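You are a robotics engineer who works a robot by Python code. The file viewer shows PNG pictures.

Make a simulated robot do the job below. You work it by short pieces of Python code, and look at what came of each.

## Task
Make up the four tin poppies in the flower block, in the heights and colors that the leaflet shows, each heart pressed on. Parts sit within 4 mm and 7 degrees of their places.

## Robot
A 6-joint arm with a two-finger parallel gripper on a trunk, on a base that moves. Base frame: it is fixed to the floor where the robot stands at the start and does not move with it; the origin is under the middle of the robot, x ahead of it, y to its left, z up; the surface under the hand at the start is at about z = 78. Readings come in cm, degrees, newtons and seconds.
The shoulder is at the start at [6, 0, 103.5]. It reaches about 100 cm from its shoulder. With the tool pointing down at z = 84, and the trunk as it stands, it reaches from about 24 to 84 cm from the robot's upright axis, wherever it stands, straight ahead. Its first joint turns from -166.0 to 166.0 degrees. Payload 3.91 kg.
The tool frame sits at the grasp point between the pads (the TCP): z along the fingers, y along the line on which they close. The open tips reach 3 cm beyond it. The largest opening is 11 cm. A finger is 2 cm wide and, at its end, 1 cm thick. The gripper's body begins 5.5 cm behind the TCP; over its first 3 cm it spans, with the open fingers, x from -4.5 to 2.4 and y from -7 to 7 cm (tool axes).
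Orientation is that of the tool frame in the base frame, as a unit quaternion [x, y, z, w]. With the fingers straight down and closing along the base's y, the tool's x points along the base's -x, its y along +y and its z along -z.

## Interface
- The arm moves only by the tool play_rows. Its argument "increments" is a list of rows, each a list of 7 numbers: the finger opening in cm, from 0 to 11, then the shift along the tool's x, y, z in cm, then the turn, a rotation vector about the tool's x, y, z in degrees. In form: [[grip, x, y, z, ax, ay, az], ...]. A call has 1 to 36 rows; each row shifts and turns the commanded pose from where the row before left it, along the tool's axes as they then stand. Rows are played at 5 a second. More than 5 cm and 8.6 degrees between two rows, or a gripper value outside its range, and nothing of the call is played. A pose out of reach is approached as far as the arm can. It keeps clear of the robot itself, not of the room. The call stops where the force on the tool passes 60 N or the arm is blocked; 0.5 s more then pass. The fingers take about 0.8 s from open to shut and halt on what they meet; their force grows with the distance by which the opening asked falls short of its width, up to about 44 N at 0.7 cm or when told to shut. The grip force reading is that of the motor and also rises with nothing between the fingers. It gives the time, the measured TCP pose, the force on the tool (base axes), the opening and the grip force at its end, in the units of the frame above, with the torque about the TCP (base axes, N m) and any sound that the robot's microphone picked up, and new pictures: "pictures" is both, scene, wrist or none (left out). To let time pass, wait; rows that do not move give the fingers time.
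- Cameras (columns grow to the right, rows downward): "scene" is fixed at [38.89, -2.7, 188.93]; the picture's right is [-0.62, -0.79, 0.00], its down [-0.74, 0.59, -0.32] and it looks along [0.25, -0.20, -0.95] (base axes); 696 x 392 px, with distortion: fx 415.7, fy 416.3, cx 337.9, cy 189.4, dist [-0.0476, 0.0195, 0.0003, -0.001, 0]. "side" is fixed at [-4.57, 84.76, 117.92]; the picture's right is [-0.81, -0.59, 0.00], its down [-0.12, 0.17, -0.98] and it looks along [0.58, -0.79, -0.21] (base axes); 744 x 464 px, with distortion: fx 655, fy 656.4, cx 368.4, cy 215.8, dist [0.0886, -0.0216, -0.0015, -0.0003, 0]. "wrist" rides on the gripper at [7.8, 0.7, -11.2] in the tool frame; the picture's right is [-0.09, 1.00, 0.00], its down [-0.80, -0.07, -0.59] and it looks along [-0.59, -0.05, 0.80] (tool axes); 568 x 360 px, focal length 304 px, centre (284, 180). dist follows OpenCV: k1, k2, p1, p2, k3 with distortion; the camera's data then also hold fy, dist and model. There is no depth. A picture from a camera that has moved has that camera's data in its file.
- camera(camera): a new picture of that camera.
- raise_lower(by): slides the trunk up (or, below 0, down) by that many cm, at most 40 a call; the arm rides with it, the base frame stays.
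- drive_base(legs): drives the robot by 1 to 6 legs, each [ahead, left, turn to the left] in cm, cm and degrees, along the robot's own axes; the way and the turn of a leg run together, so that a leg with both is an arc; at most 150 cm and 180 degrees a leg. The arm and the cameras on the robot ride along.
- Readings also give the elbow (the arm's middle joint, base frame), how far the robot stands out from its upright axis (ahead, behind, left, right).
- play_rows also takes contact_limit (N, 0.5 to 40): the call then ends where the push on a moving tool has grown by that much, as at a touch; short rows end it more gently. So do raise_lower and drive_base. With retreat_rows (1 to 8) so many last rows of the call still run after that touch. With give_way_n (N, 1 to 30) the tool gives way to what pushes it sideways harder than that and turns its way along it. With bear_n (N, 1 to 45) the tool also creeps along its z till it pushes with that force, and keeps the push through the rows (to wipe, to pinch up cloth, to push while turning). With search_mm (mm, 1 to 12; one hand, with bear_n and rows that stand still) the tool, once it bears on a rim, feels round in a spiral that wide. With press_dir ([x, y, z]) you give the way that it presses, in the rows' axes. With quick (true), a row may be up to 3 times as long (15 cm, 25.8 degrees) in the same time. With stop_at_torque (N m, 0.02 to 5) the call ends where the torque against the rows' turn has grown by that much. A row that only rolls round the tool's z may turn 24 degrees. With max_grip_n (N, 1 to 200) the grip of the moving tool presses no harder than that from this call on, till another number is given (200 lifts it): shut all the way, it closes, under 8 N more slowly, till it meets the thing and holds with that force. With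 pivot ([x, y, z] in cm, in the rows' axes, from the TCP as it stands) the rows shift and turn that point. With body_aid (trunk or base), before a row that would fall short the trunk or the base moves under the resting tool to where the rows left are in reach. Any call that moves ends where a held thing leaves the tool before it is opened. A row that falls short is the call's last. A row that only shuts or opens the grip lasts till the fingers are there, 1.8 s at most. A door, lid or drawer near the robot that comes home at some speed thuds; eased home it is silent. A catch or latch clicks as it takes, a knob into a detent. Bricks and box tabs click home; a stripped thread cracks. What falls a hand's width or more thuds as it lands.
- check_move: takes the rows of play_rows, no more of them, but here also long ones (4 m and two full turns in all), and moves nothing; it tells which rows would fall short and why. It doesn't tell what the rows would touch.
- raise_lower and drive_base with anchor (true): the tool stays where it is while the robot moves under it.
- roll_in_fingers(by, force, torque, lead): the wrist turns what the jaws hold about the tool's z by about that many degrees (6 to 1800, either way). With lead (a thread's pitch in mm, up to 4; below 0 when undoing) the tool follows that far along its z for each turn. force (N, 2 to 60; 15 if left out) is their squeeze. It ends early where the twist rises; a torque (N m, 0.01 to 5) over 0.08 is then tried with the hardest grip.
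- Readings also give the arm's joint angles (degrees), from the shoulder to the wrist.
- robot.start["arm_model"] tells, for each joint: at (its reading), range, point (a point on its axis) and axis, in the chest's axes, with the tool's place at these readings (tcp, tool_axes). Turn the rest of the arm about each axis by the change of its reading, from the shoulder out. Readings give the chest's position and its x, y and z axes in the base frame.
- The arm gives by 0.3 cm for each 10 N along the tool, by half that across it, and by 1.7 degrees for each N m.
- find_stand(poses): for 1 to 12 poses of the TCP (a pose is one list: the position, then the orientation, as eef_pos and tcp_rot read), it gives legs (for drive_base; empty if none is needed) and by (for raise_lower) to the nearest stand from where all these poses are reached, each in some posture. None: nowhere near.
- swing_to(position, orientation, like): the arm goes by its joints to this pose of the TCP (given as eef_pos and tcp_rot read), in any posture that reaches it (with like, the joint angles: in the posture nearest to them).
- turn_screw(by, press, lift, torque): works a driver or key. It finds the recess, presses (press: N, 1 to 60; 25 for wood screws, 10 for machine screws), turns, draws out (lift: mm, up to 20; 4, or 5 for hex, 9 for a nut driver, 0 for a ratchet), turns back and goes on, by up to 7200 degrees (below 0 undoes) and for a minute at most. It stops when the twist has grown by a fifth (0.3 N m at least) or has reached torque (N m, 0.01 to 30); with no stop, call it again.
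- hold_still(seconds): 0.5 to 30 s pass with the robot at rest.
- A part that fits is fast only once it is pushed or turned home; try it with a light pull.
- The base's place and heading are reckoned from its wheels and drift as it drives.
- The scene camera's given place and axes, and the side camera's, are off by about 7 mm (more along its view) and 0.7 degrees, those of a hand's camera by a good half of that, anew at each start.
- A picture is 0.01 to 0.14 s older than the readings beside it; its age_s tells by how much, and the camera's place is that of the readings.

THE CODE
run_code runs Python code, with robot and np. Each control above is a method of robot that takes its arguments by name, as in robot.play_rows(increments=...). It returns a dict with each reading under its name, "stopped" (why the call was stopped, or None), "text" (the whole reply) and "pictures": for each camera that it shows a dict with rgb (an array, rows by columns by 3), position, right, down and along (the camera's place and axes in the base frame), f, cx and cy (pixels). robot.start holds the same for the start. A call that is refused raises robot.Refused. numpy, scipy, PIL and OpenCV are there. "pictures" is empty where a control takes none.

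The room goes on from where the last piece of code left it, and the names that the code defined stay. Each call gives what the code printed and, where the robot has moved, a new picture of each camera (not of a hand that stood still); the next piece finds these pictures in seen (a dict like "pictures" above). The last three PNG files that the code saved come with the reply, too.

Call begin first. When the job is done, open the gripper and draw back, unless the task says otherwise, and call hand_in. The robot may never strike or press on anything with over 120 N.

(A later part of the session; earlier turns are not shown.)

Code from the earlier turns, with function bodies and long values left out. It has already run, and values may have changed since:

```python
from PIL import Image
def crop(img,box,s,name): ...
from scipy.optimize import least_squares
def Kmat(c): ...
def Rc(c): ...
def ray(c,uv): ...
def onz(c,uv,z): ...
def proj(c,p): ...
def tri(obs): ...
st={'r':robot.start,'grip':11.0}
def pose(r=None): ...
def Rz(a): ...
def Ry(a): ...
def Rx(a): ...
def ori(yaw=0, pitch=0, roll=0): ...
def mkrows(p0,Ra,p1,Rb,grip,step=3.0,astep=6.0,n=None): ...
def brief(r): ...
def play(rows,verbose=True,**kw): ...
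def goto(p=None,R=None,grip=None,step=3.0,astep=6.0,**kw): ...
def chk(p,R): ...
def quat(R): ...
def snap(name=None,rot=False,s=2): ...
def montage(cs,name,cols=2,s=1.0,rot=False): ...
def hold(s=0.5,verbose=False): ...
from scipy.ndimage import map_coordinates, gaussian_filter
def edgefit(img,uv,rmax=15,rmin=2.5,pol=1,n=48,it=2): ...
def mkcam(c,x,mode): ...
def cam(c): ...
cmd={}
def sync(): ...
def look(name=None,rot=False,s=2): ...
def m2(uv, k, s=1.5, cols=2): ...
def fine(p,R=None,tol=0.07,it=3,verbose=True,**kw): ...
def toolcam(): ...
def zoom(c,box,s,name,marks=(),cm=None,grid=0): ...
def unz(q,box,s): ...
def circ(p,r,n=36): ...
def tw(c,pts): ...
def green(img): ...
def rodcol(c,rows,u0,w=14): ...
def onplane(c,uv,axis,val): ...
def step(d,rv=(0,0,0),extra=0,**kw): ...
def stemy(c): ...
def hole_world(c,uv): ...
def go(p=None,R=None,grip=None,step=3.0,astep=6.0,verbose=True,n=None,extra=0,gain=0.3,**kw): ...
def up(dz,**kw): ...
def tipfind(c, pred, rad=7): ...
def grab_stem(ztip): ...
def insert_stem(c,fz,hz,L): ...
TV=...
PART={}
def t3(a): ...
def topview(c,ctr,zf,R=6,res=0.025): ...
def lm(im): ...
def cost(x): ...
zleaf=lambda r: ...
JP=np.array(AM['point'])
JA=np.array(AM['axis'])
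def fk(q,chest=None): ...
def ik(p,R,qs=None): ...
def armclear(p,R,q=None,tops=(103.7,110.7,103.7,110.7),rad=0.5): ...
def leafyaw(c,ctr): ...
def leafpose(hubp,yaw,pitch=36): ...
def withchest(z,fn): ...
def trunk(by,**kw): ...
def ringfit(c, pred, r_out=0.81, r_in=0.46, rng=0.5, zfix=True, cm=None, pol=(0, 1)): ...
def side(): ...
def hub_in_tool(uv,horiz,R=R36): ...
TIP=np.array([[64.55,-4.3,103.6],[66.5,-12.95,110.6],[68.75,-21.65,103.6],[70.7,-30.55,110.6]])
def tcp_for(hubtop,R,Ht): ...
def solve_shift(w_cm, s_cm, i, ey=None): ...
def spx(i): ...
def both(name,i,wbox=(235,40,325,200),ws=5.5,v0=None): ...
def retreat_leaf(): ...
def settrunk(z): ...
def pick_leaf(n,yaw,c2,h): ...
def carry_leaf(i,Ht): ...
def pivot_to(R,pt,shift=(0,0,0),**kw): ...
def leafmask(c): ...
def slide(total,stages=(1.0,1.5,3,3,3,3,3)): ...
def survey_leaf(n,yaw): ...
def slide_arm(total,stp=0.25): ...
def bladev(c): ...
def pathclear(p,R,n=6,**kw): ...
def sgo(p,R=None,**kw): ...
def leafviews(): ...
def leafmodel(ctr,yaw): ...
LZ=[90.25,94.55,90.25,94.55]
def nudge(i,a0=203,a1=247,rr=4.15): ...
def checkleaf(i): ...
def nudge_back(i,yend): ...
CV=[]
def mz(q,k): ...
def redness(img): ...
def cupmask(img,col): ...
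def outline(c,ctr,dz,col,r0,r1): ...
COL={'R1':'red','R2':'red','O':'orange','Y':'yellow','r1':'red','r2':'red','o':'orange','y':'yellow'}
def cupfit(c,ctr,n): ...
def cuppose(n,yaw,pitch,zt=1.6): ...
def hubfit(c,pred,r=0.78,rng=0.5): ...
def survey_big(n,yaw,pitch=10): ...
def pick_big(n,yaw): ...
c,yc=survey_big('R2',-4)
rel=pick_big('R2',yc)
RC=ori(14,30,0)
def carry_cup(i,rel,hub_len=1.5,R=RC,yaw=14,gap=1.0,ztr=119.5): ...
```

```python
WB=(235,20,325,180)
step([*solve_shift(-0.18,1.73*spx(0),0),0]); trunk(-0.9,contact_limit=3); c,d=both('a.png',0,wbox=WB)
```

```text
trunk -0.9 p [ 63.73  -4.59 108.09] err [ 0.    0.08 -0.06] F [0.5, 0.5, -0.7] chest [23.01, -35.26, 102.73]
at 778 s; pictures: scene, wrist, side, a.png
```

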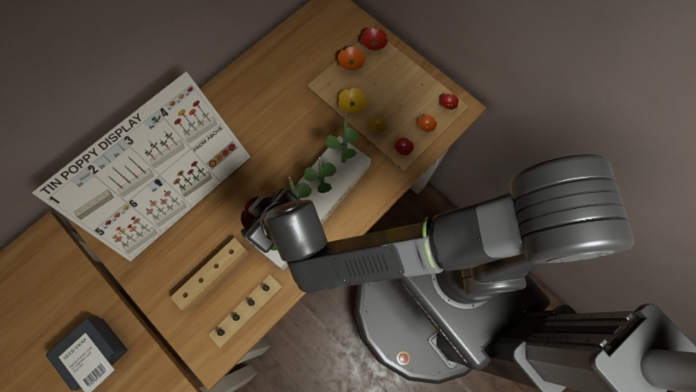

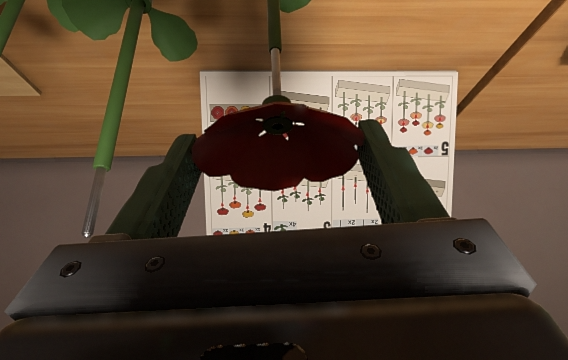

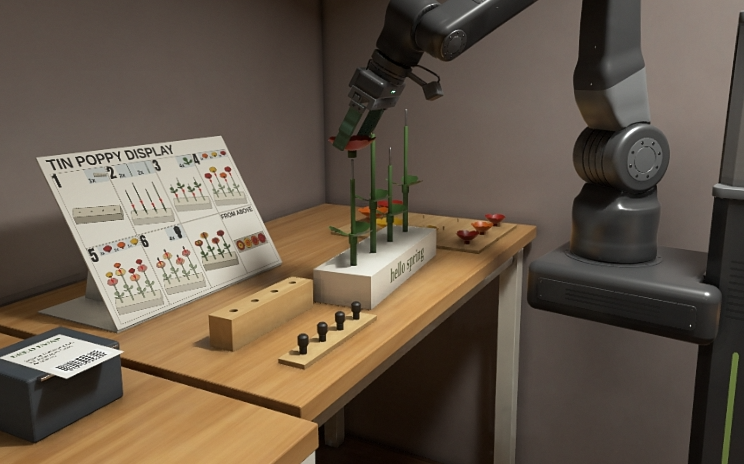

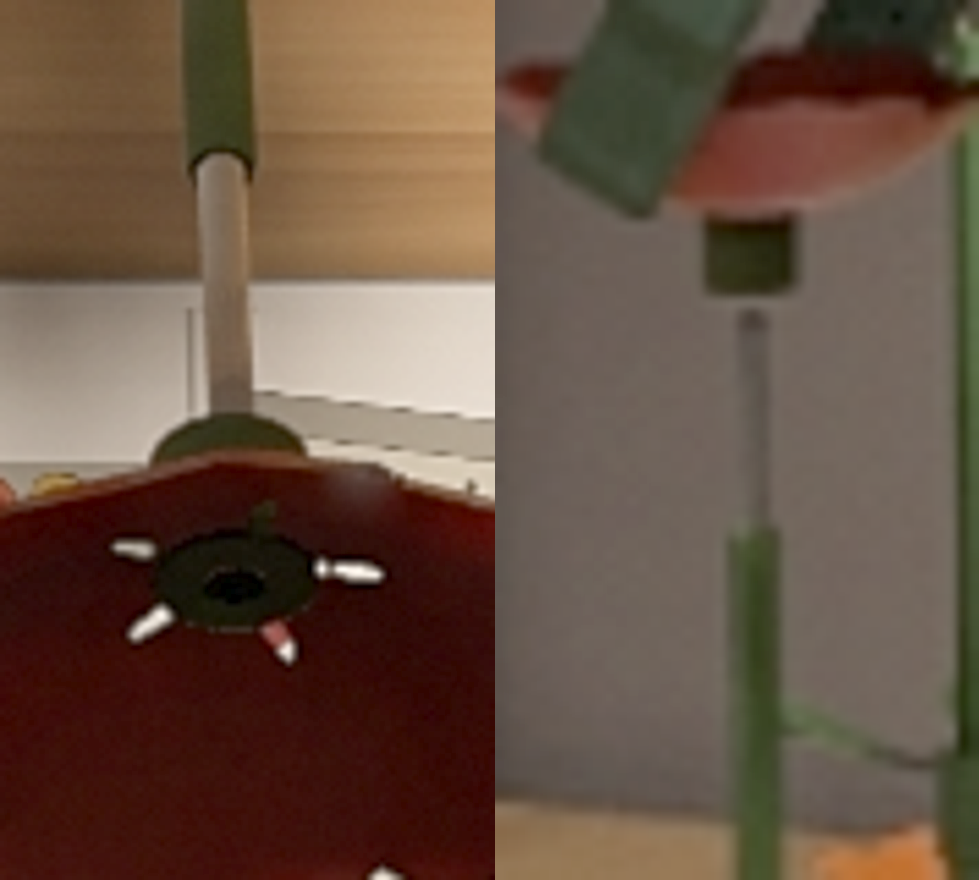

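```python
def cupedge(c,col,us=(235,250,265,300,320,335),v0=150,v1=205):
    g=gaussian_filter(np.clip(cupmask(c['rgb'],col),-1,1),0.7); out=[]
    for u in us:
        vs=np.arange(v0,v1,0.1); colv=map_coordinates(g,[vs,vs*0+u],order=1); out.append(vs[np.argmin(np.gradient(colv))])
    return np.array(out)
def lower(stages,col,tol=1.5,**kw):
    b0=cupedge(look(),col,**kw); done=0
    for s_ in stages:
        z0=cmd['p'][2]; r=robot.raise_lower(by=-float(s_),contact_limit=3); st['r']=r
        cmd['p']=np.array([*cmd['p'][:2],pose()[0][2]]) if r['stopped'] else cmd['p']-[0,0,s_]
        done+=z0-cmd['p'][2]; b=cupedge(look(),col,**kw)-b0; print('   done',round(done,2),'edge',b,'F',st['r']['force'],(r['stopped'] or '')[:30])
        if r['stopped'] or abs(np.median(b))>tol: return False
    return True
ok=lower((0.6,0.6,1.2,1.3),'red'); c,d=both('a.png',0,wbox=WB); print(ok)
```

```text
done 0.6 edge [ 0.3  0.   0.6  0.3  0.  -0.6] F [0.6, -0.4, 0.7] 
   done 1.2 edge [ 0.4  0.   0.6 -0.3  0.  -0.7] F [-0.4, -0.1, -0.2] 
   done 2.4 edge [ 0.   0.   0.   0.3 -0.3 -0.7] F [0.0, 0.1, 0.3] 
   done 3.7 edge [ 0.6 -0.7 -0.1  0.2 -0.3 -0.1] F [0.8, 0.7, -0.3] 
True
at 786 s; pictures: scene, wrist, side, a.png
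```

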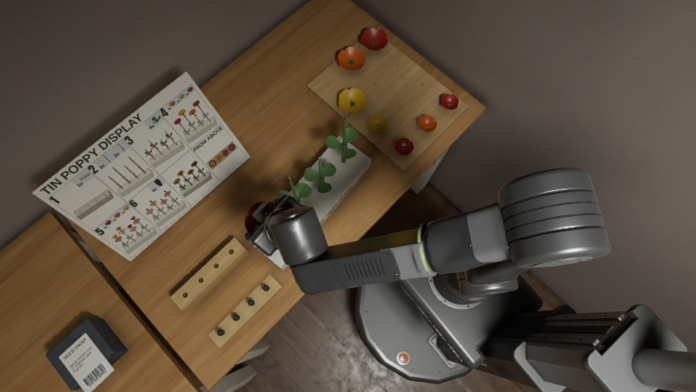

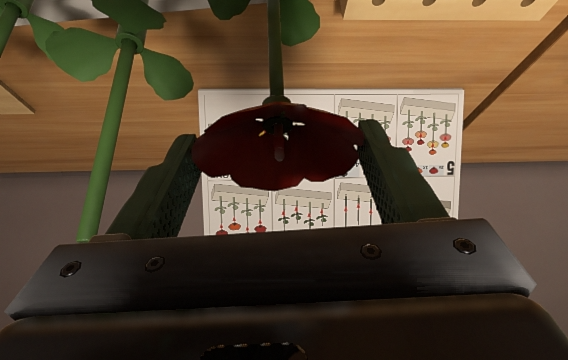

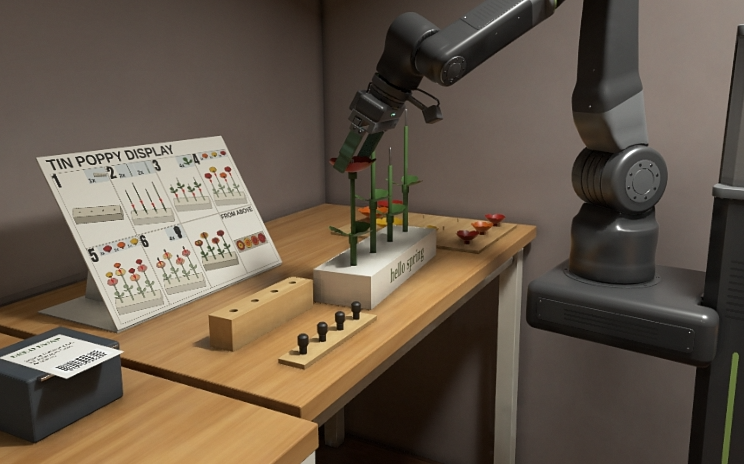

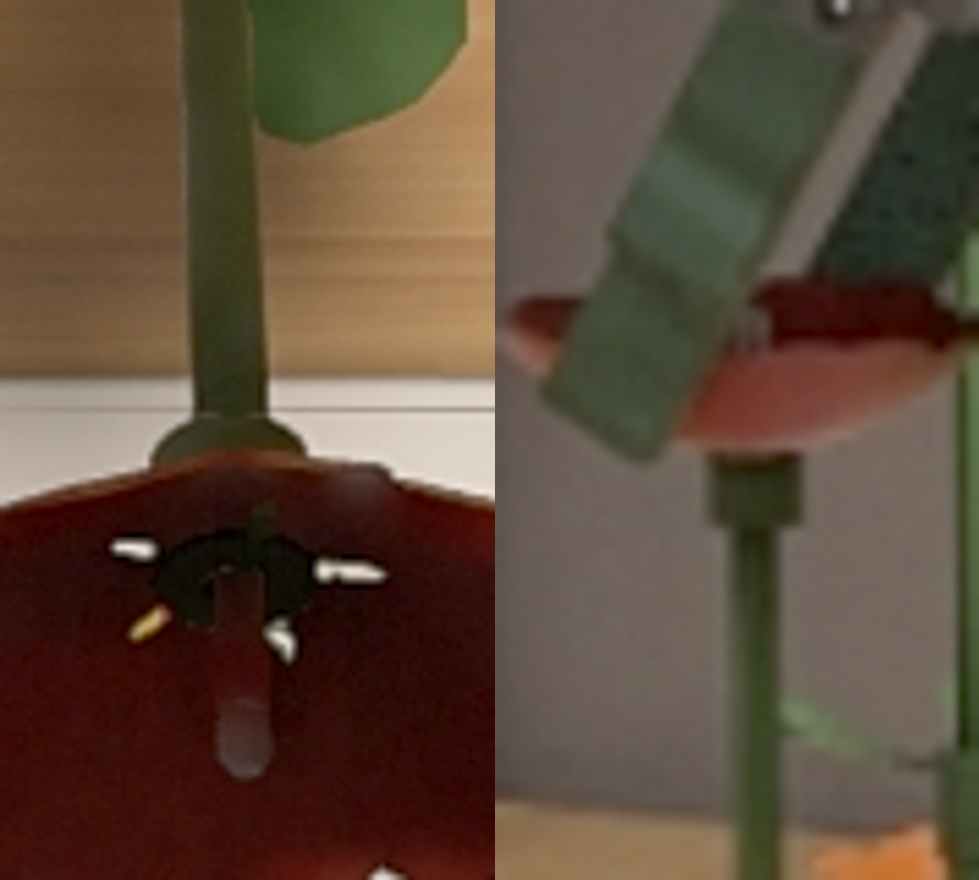

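```python
go(grip=9.0,extra=3); c,d=both('b.png',0,wbox=WB)
have={'big':{0},'small':set()}
def obst():
    pts=[[h[0],h[1],z] for h in TIP for z in np.arange(84,h[2]+.4,0.5)]
    for i,h in enumerate(TIP):
        pts+=list(circ([*h[:2],LZ[i]+1.2],4.35,24))
        if i in have['big']: pts+=list(circ(h+[0,0,-0.35],4.15,24))
        if i in have['small']: pts+=list(circ(h+[0,0,0.55],2.66,24))
    return np.array(pts)
def armclear(p,R,q=None,rad=0.3):
    q,e=ik(np.array(p,float),R,q); _,_,fr=fk(q); T=lambda i,x: fr[i][0]@x+fr[i][1]
    f0=JP[4]-JA[4]*10; f1=JP[4]+JA[4]*((JP[5]-JP[4])@JA[4])
    segs={'fore':(T(4,f0),T(4,f1),5.0),'wr':(T(4,f1),T(5,JP[5]),5.0),'w2':(T(5,JP[5]),T(5,JP[6]),4.5)}
    out={}; S_=obst()
    for k,(a,b,r) in segs.items():
        t=np.clip((S_-a)@(b-a)/((b-a)@(b-a)),0,1); out[k]=round(float(np.linalg.norm(S_-a-t[:,None]*(b-a),axis=1).min()-r-rad),1)
    Q=(S_-p)@R
    for k,(lo,hi) in {'body':([-4.5,-7,-8.5],[2.4,7,-5.5]),'back':([-5,-6,-14],[4,6,-8.5]),'cam':([3,-2,-16],[11,3.5,-9.5])}.items():
        out[k]=round(float(np.linalg.norm(np.maximum(0,np.maximum(lo-Q,Q-hi)),axis=1).min()-rad),1)
    return q.round(0),round(e,2),out
CL={}
def retreat_cup(ztr=119.5):
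    r=go(cmd['p']-cmd['R'][:,2]*4,step=1,contact_limit=4,verbose=False); assert not r['stopped']
    go([cmd['p'][0],cmd['p'][1],ztr],verbose=False)
retreat_cup()
sgo([74,-54,119.5],ori(0,25,0),verbose=False); sgo([80,-56,110],ori(0,15,0),verbose=False); settrunk(94)
c,yc=survey_big('O',-21); rel=pick_big('O',yc)
```

```text
t787 p [ 63.8   -4.53 104.45] err [ 0.07  0.14 -0.  ] [-0.13 -0.13 -0.13] F [-0.3  0.2  0. ] op 8.92 0.0  
trunk -5.2 p [ 79.91 -56.19 104.9 ] err [-0.09 -0.16  0.1 ] F [0.0, -0.4, 1.3] chest [23.19, -35.51, 93.95] 
O [ 95.79 -53.28  80.25] 0.066 [ 95.88 -53.27  80.25] yaw -22.987172093471912 4.188806388137887 0.033192217986742545
lat 0.05964138568238091 0.0572087091197776 [ 95.71 -53.17  80.25]
t806 p [ 94.97 -53.05  83.32] err [-0.09 -0.08 -0.12] [-0.05  0.1   0.14] F [0.4 0.5 0.5] op 8.92 0.0  
t809 p [ 94.99 -53.06  83.37] err [-0.04 -0.07 -0.03] [-0.1  -0.11  0.15] F [-0.4 -0.5  0.5] op 8.11 6.8  
rel [ 0.86  0.09 -3.14]
t812 p [ 95.   -53.06  84.34] err [-0.03 -0.07 -0.06] [-0.1  -0.11  0.15] F [-0.1  0.  -0.2] op 8.11 7.4  
t813 p [ 95.13 -53.13  87.45] err [ 0.1  -0.14  0.05] [-0.1  -0.11  0.15] F [-0.3  0.3 -1.2] op 8.11 6.9
at 814 s; pictures: scene, wrist, side, b.png, a.png
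```

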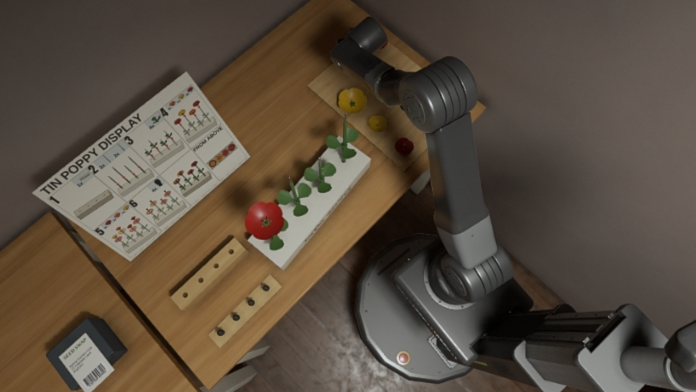

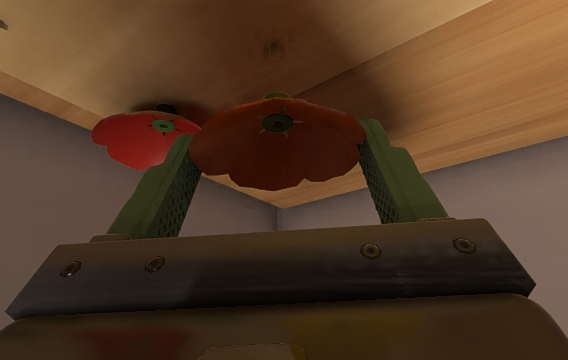

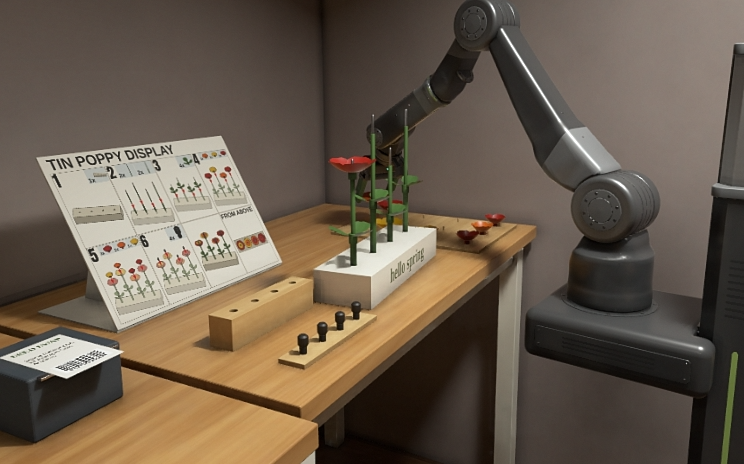

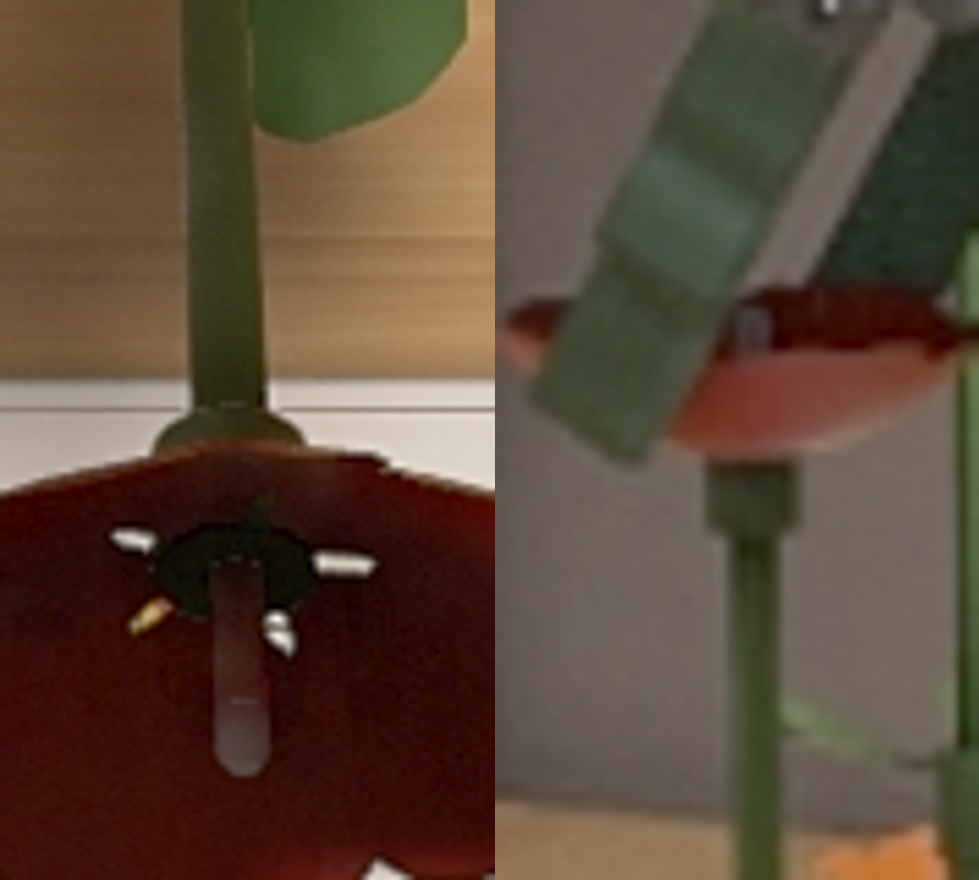

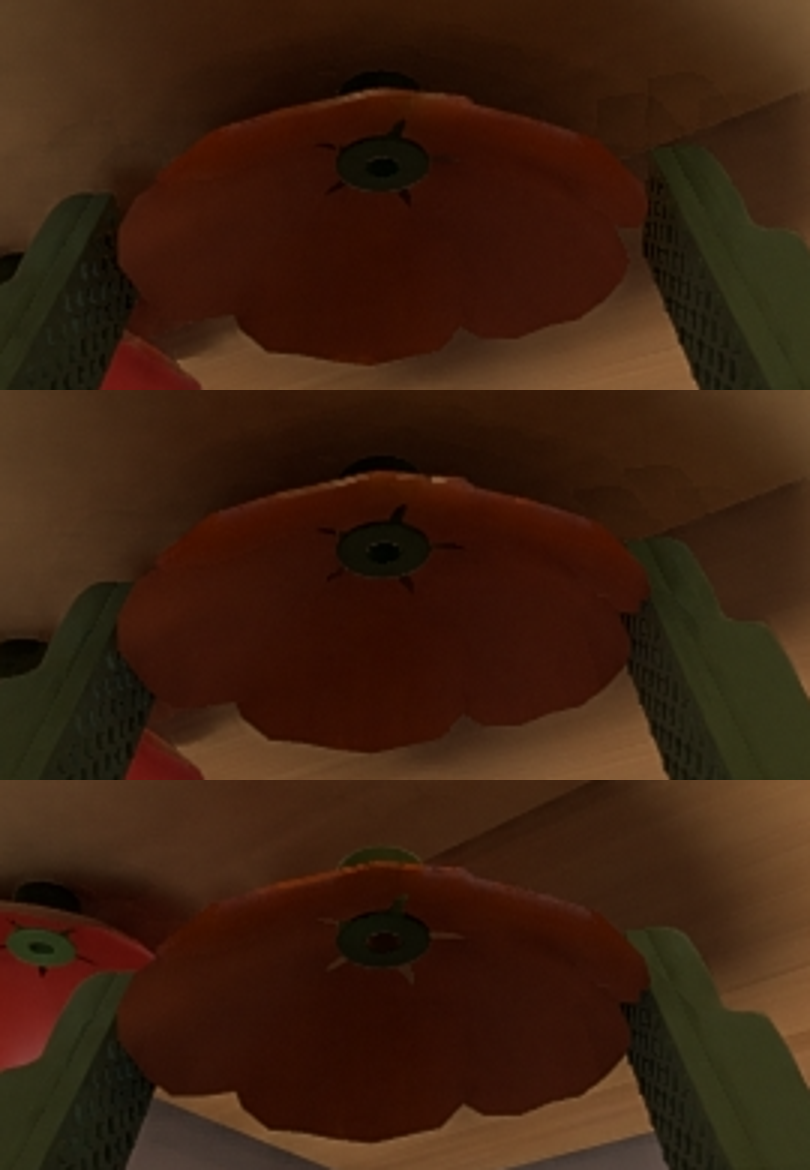

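```python
carry_cup(2,rel); c,d=both('a.png',2,wbox=WB)
```

```text
trunk 9.6 p [ 95.07 -53.16 105.03] err [ 0.02 -0.13 -0.02] F [-0.2, -0.2, 0.2] chest [23.14, -35.48, 103.32] 
(array([-32.,   7.,   0., 111., -16.,  34.,  30.]), np.float64(0.0), {'fore': 15.2, 'wr': 15.2, 'w2': 10.7, 'body': 4.6, 'back': 7.8, 'cam': 10.9})
t828 p [ 68.13 -22.02 109.04] err [ 0.09 -0.02  0.1 ] [ 0.2  -0.09 -0.04] F [ 0.   0.5 -0.6] op 8.11 7.5
at 829 s; pictures: scene, wrist, side, a.png
```

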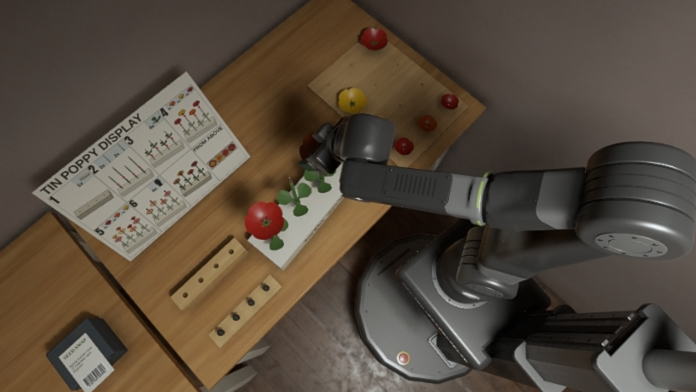

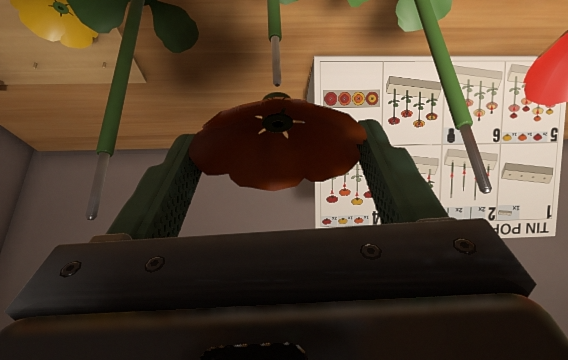

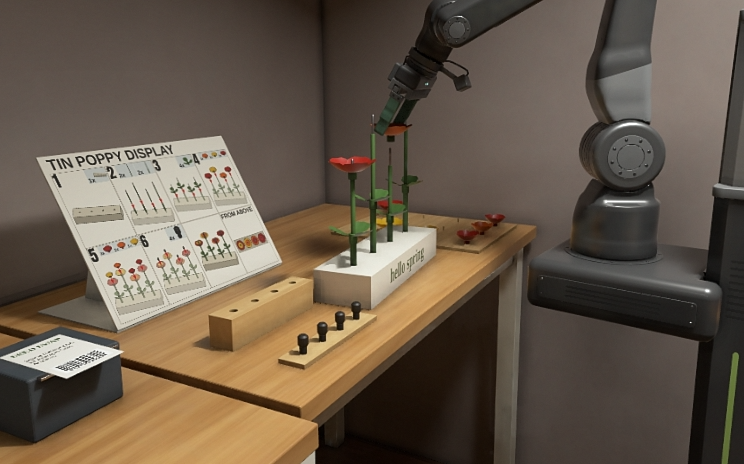

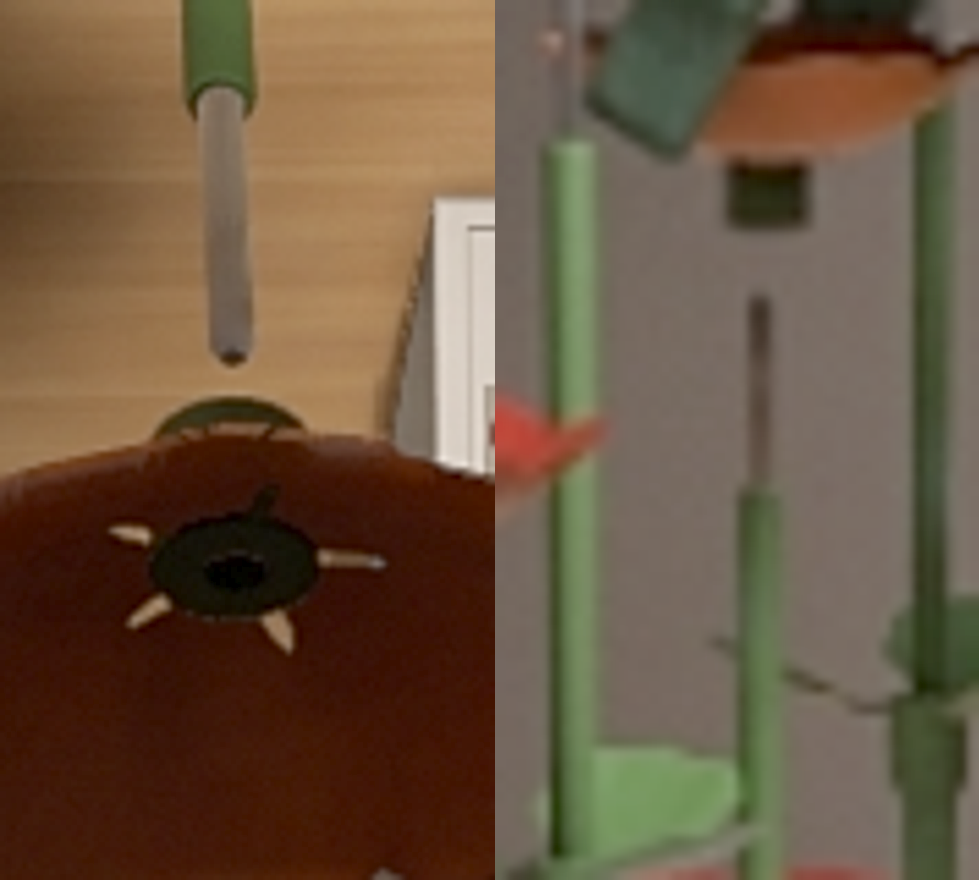

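```python
step([*solve_shift(0.05,-0.125,2),0]); trunk(-0.95,contact_limit=3); c,d=both('a.png',2,wbox=WB)
ok=lower((0.6,0.6,1.2,1.35),'orange'); c,d=both('b.png',2,wbox=WB); print(ok)
```

```text
trunk -0.95 p [ 68.25 -21.98 107.95] err [ 0.08 -0.05 -0.07] F [0.5, -0.1, -0.8] chest [23.05, -35.46, 102.62] 
   done 0.6 edge [ 0.  -0.2  1.7  0.4  0.  -0.3] F [0.7, 0.6, -0.3] 
   done 1.2 edge [ 0.  -0.2  1.4  0.2  0.1 -0.4] F [-0.8, 0.1, -0.4] 
   done 2.4 edge [ 0.   0.   0.   0.   0.1 -0.2] F [0.0, 0.1, 0.0] 
   done 3.77 edge [ 1.6 -0.5  0.1  0.5 -0.2 -0.7] F [0.2, 0.7, 1.6] the force on the tool changed 
False
at 839 s; pictures: scene, wrist, side, a.png, b.png
```

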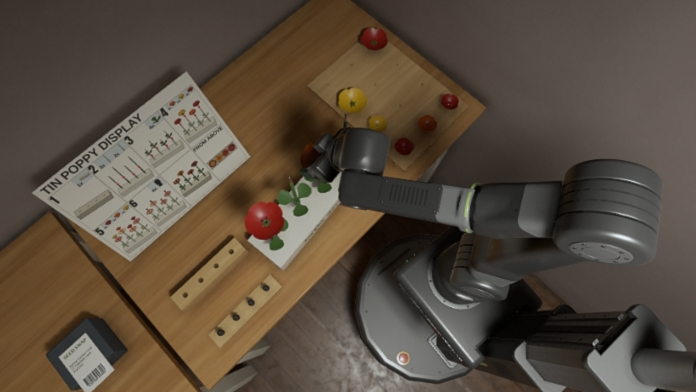

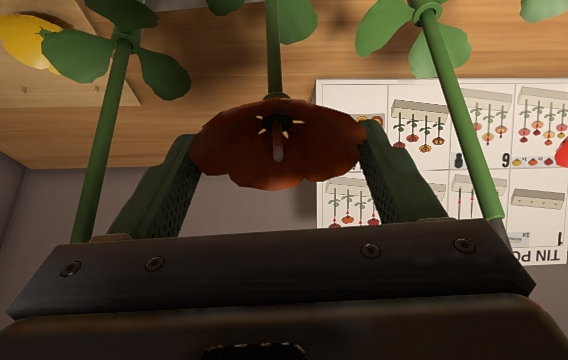

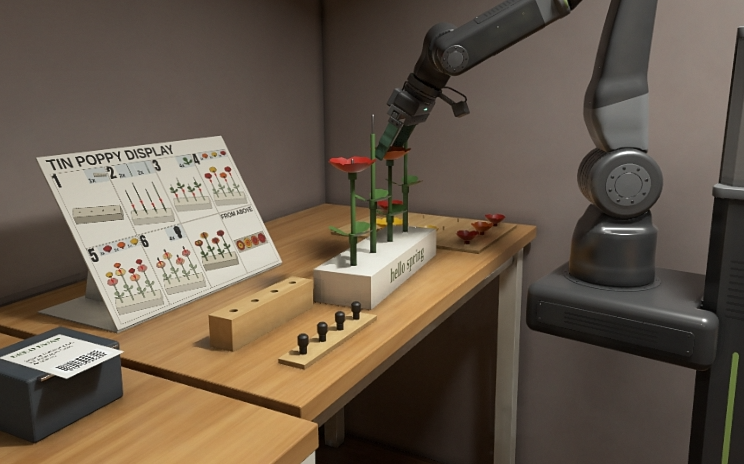

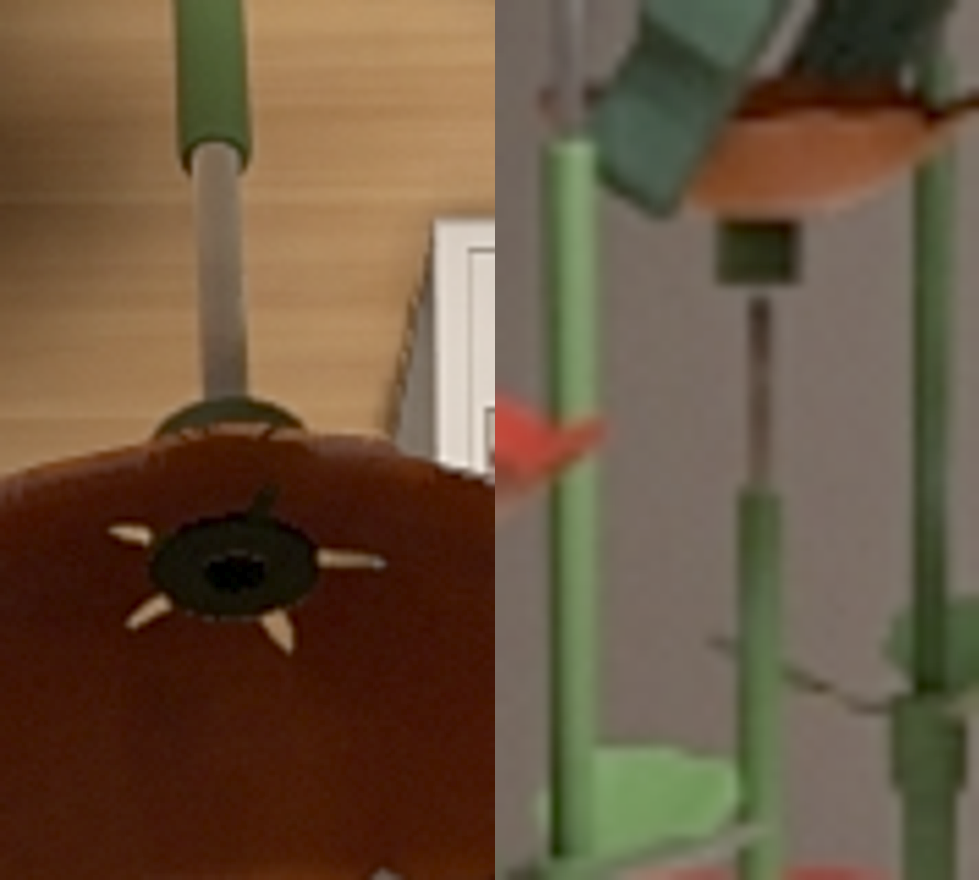

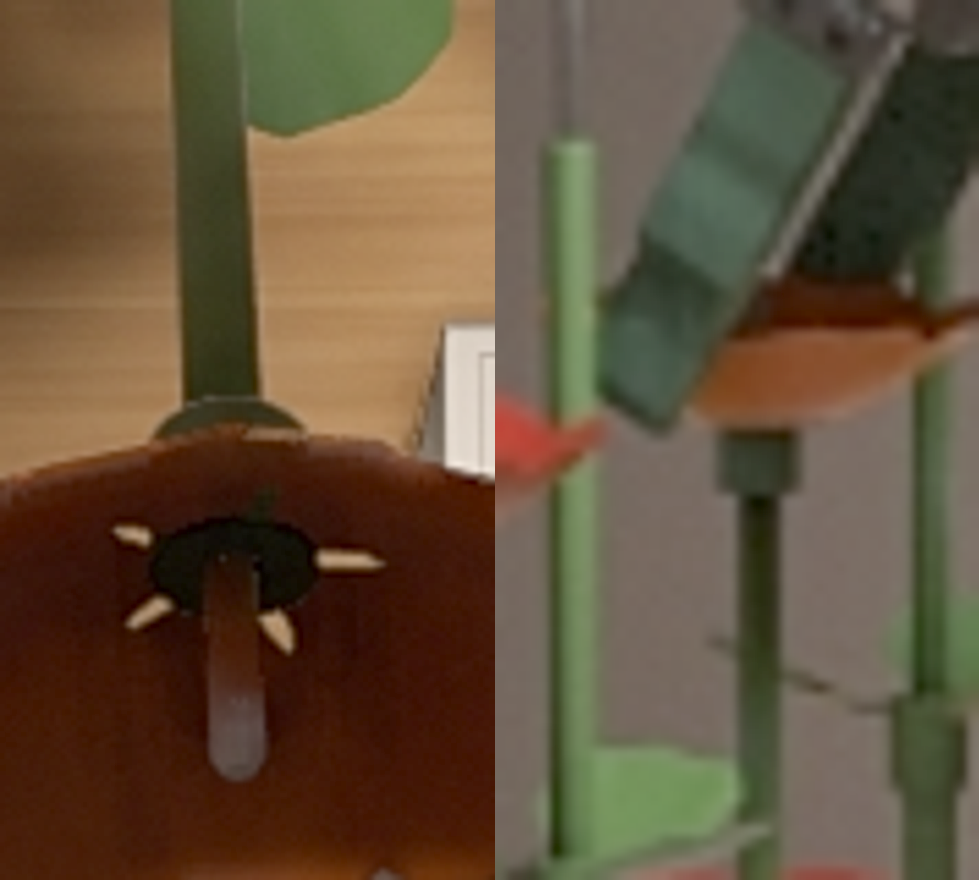

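```python
go(grip=9.0,extra=3); have['big'].add(2); retreat_cup()
sgo([74,-54,119.5],ori(10,25,0),verbose=False); sgo([80,-54,108],ori(31,25,0),verbose=False); settrunk(94)
PART['Y']=np.array([84.8,-44.3,80.25])
c,yc=survey_big('Y',31,22); zoom(c,(170,0,400,190),3,'b.png',[circ(PART['Y']+[0,0,1.8],4.15)])
assert abs(yc-31)<15
rel=pick_big('Y',yc)
```

```text
t841 p [ 68.22 -21.78 104.23] err [ 0.05  0.15 -0.02] [ 0.2  -0.09 -0.04] F [ 0.1 -0.2 -0.8] op 9.03 0.1  
trunk -4.6 p [ 79.93 -54.02 103.29] err [-0.08 -0.04 -0.09] F [0.0, 0.3, 0.2] chest [23.07, -35.34, 94.32] 
Y [ 84.5  -44.56  80.25] 0.147 [ 84.57 -44.54  80.25] yaw 32.00460053910636 4.154390778466576 0.03387570134762363
lat 0.1016322489263972 0.1531250214309782 [ 84.39 -44.55  80.25]
t858 p [ 83.84 -45.08  83.23] err [ 0.   -0.12 -0.21] [-0.12  0.23 -0.03] F [ 0.  -0.5  0.1] op 8.88 0.0  
t860 p [ 83.87 -44.98  83.33] err [ 0.03  0.02 -0.04] [ 0.25 -0.26  0.02] F [0.5 1.2 2.3] op 8.08 6.7  
rel [ 0.81  0.01 -3.1 ]
t863 p [ 83.68 -45.05  84.5 ] err [-0.16 -0.05  0.13] [ 0.11 -0.19 -0.  ] F [ 0.1 -0.1 -0.7] op 8.08 6.3  
t864 p [ 83.73 -45.09  87.31] err [-0.11 -0.09 -0.06] [ 0.11 -0.19 -0.  ] F [ 0.6  0.3 -0.2] op 8.08 6.4
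at 865 s; pictures: scene, wrist, side, b.png, a.png
```

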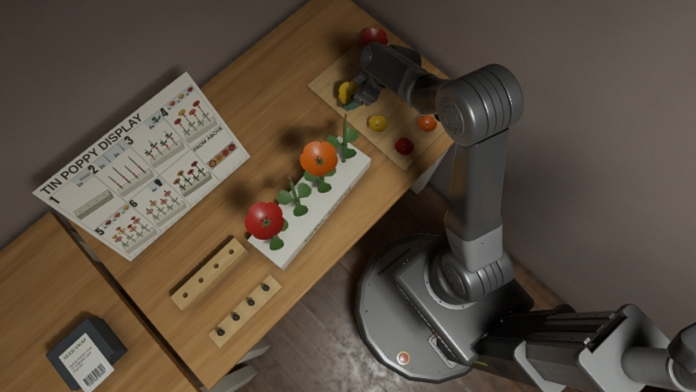

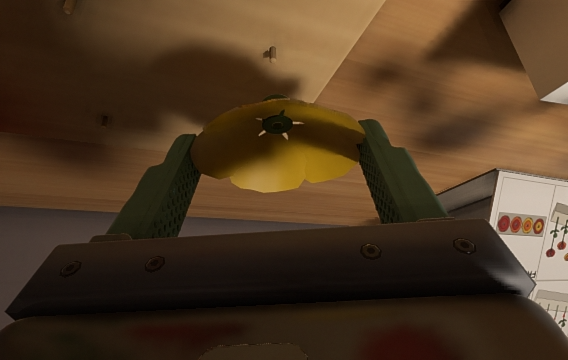

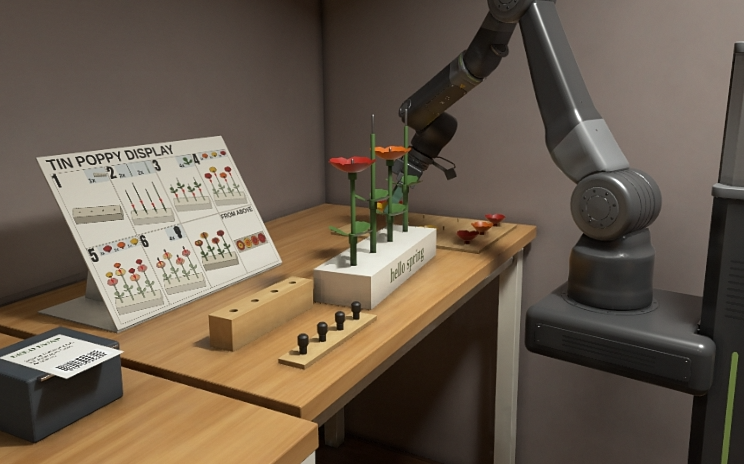

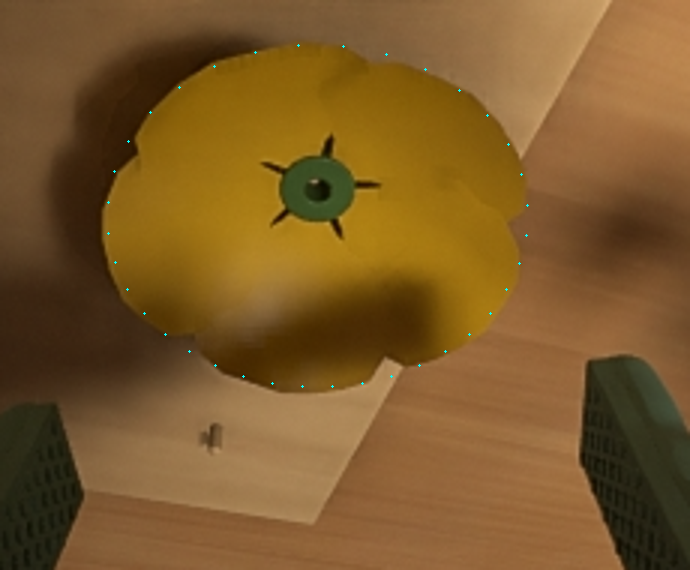

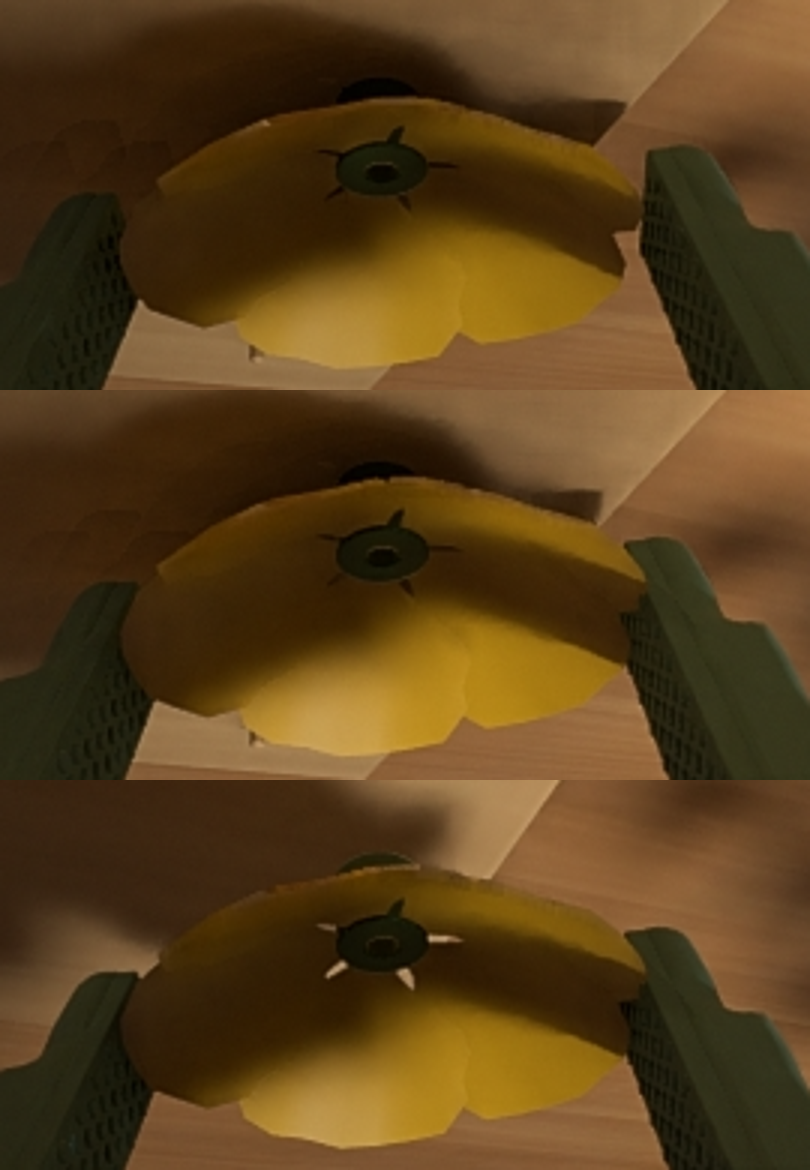

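```python
carry_cup(1,rel,R=ori(14,29,0)); c,d=both('a.png',1,wbox=WB)
```

```text
trunk 9.2 p [ 83.72 -45.12 104.35] err [-0.04 -0.05 -0.17] F [-0.2, 0.6, 0.1] chest [23.12, -35.43, 103.05] 
(array([-46.,   6.,   0., 100., -20.,  51.,  42.]), np.float64(0.0), {'fore': 20.9, 'wr': 20.4, 'w2': 13.9, 'body': 10.3, 'back': 13.3, 'cam': 14.4})
t876 p [ 65.99 -13.24 115.69] err [ 0.02 -0.08 -0.21] [-0.05 -0.06 -0.02] F [-0.5 -1.2 -1.1] op 8.1 6.1
at 877 s; pictures: scene, wrist, side, a.png
```

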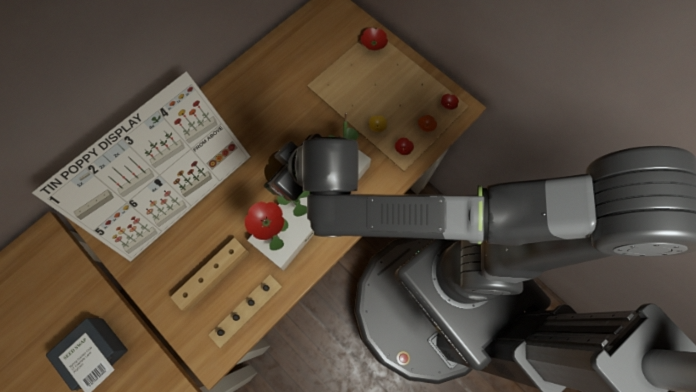

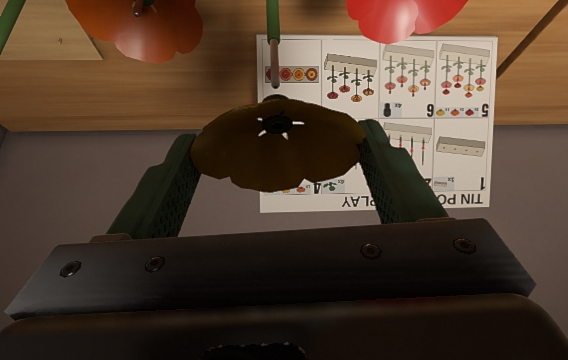

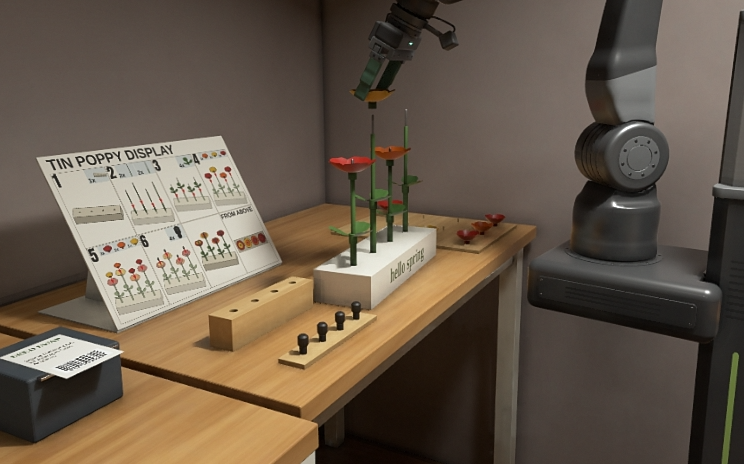

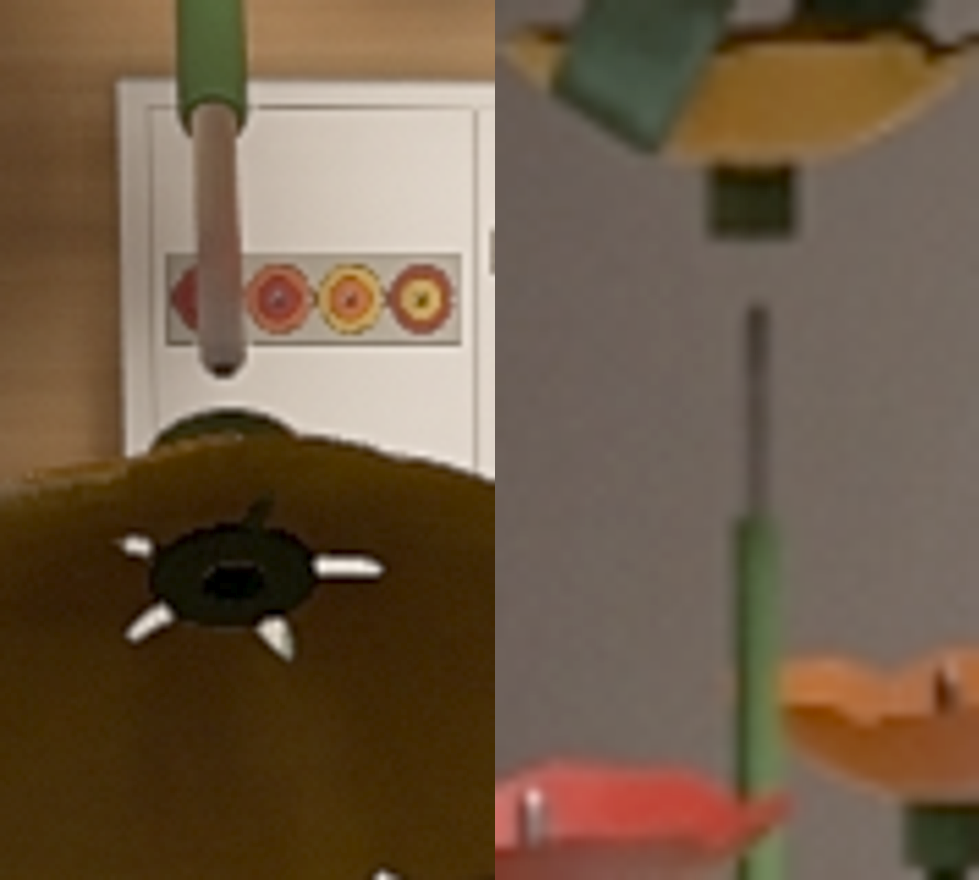

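```python
step([*solve_shift(-0.01,0.09,1),0]); trunk(-0.85,contact_limit=3); c,d=both('a.png',1,wbox=WB)
ok=lower((0.6,0.6,1.2,1.3),'yellow'); c,d=both('b.png',1,wbox=WB); print(ok)
```

```text
trunk -0.85 p [ 65.8  -13.28 115.02] err [-0.09 -0.06  0.03] F [-0.8, -0.1, -1.0] chest [23.13, -35.3, 102.36] 
   done 0.6 edge [-0.3 -1.3 -2.1  2.9 -0.4  0.5] F [-1.2, 0.5, -0.5] 
   done 1.2 edge [ -0.3  -1.1   0.1   4.1  -0.2 -15.6] F [0.9, -0.3, -0.7] 
   done 2.4 edge [-18.2 -26.1   0.1  11.3   0.   -8.4] F [-0.5, -0.4, 0.1] 
False
at 885 s; pictures: scene, wrist, side, a.png, b.png
```

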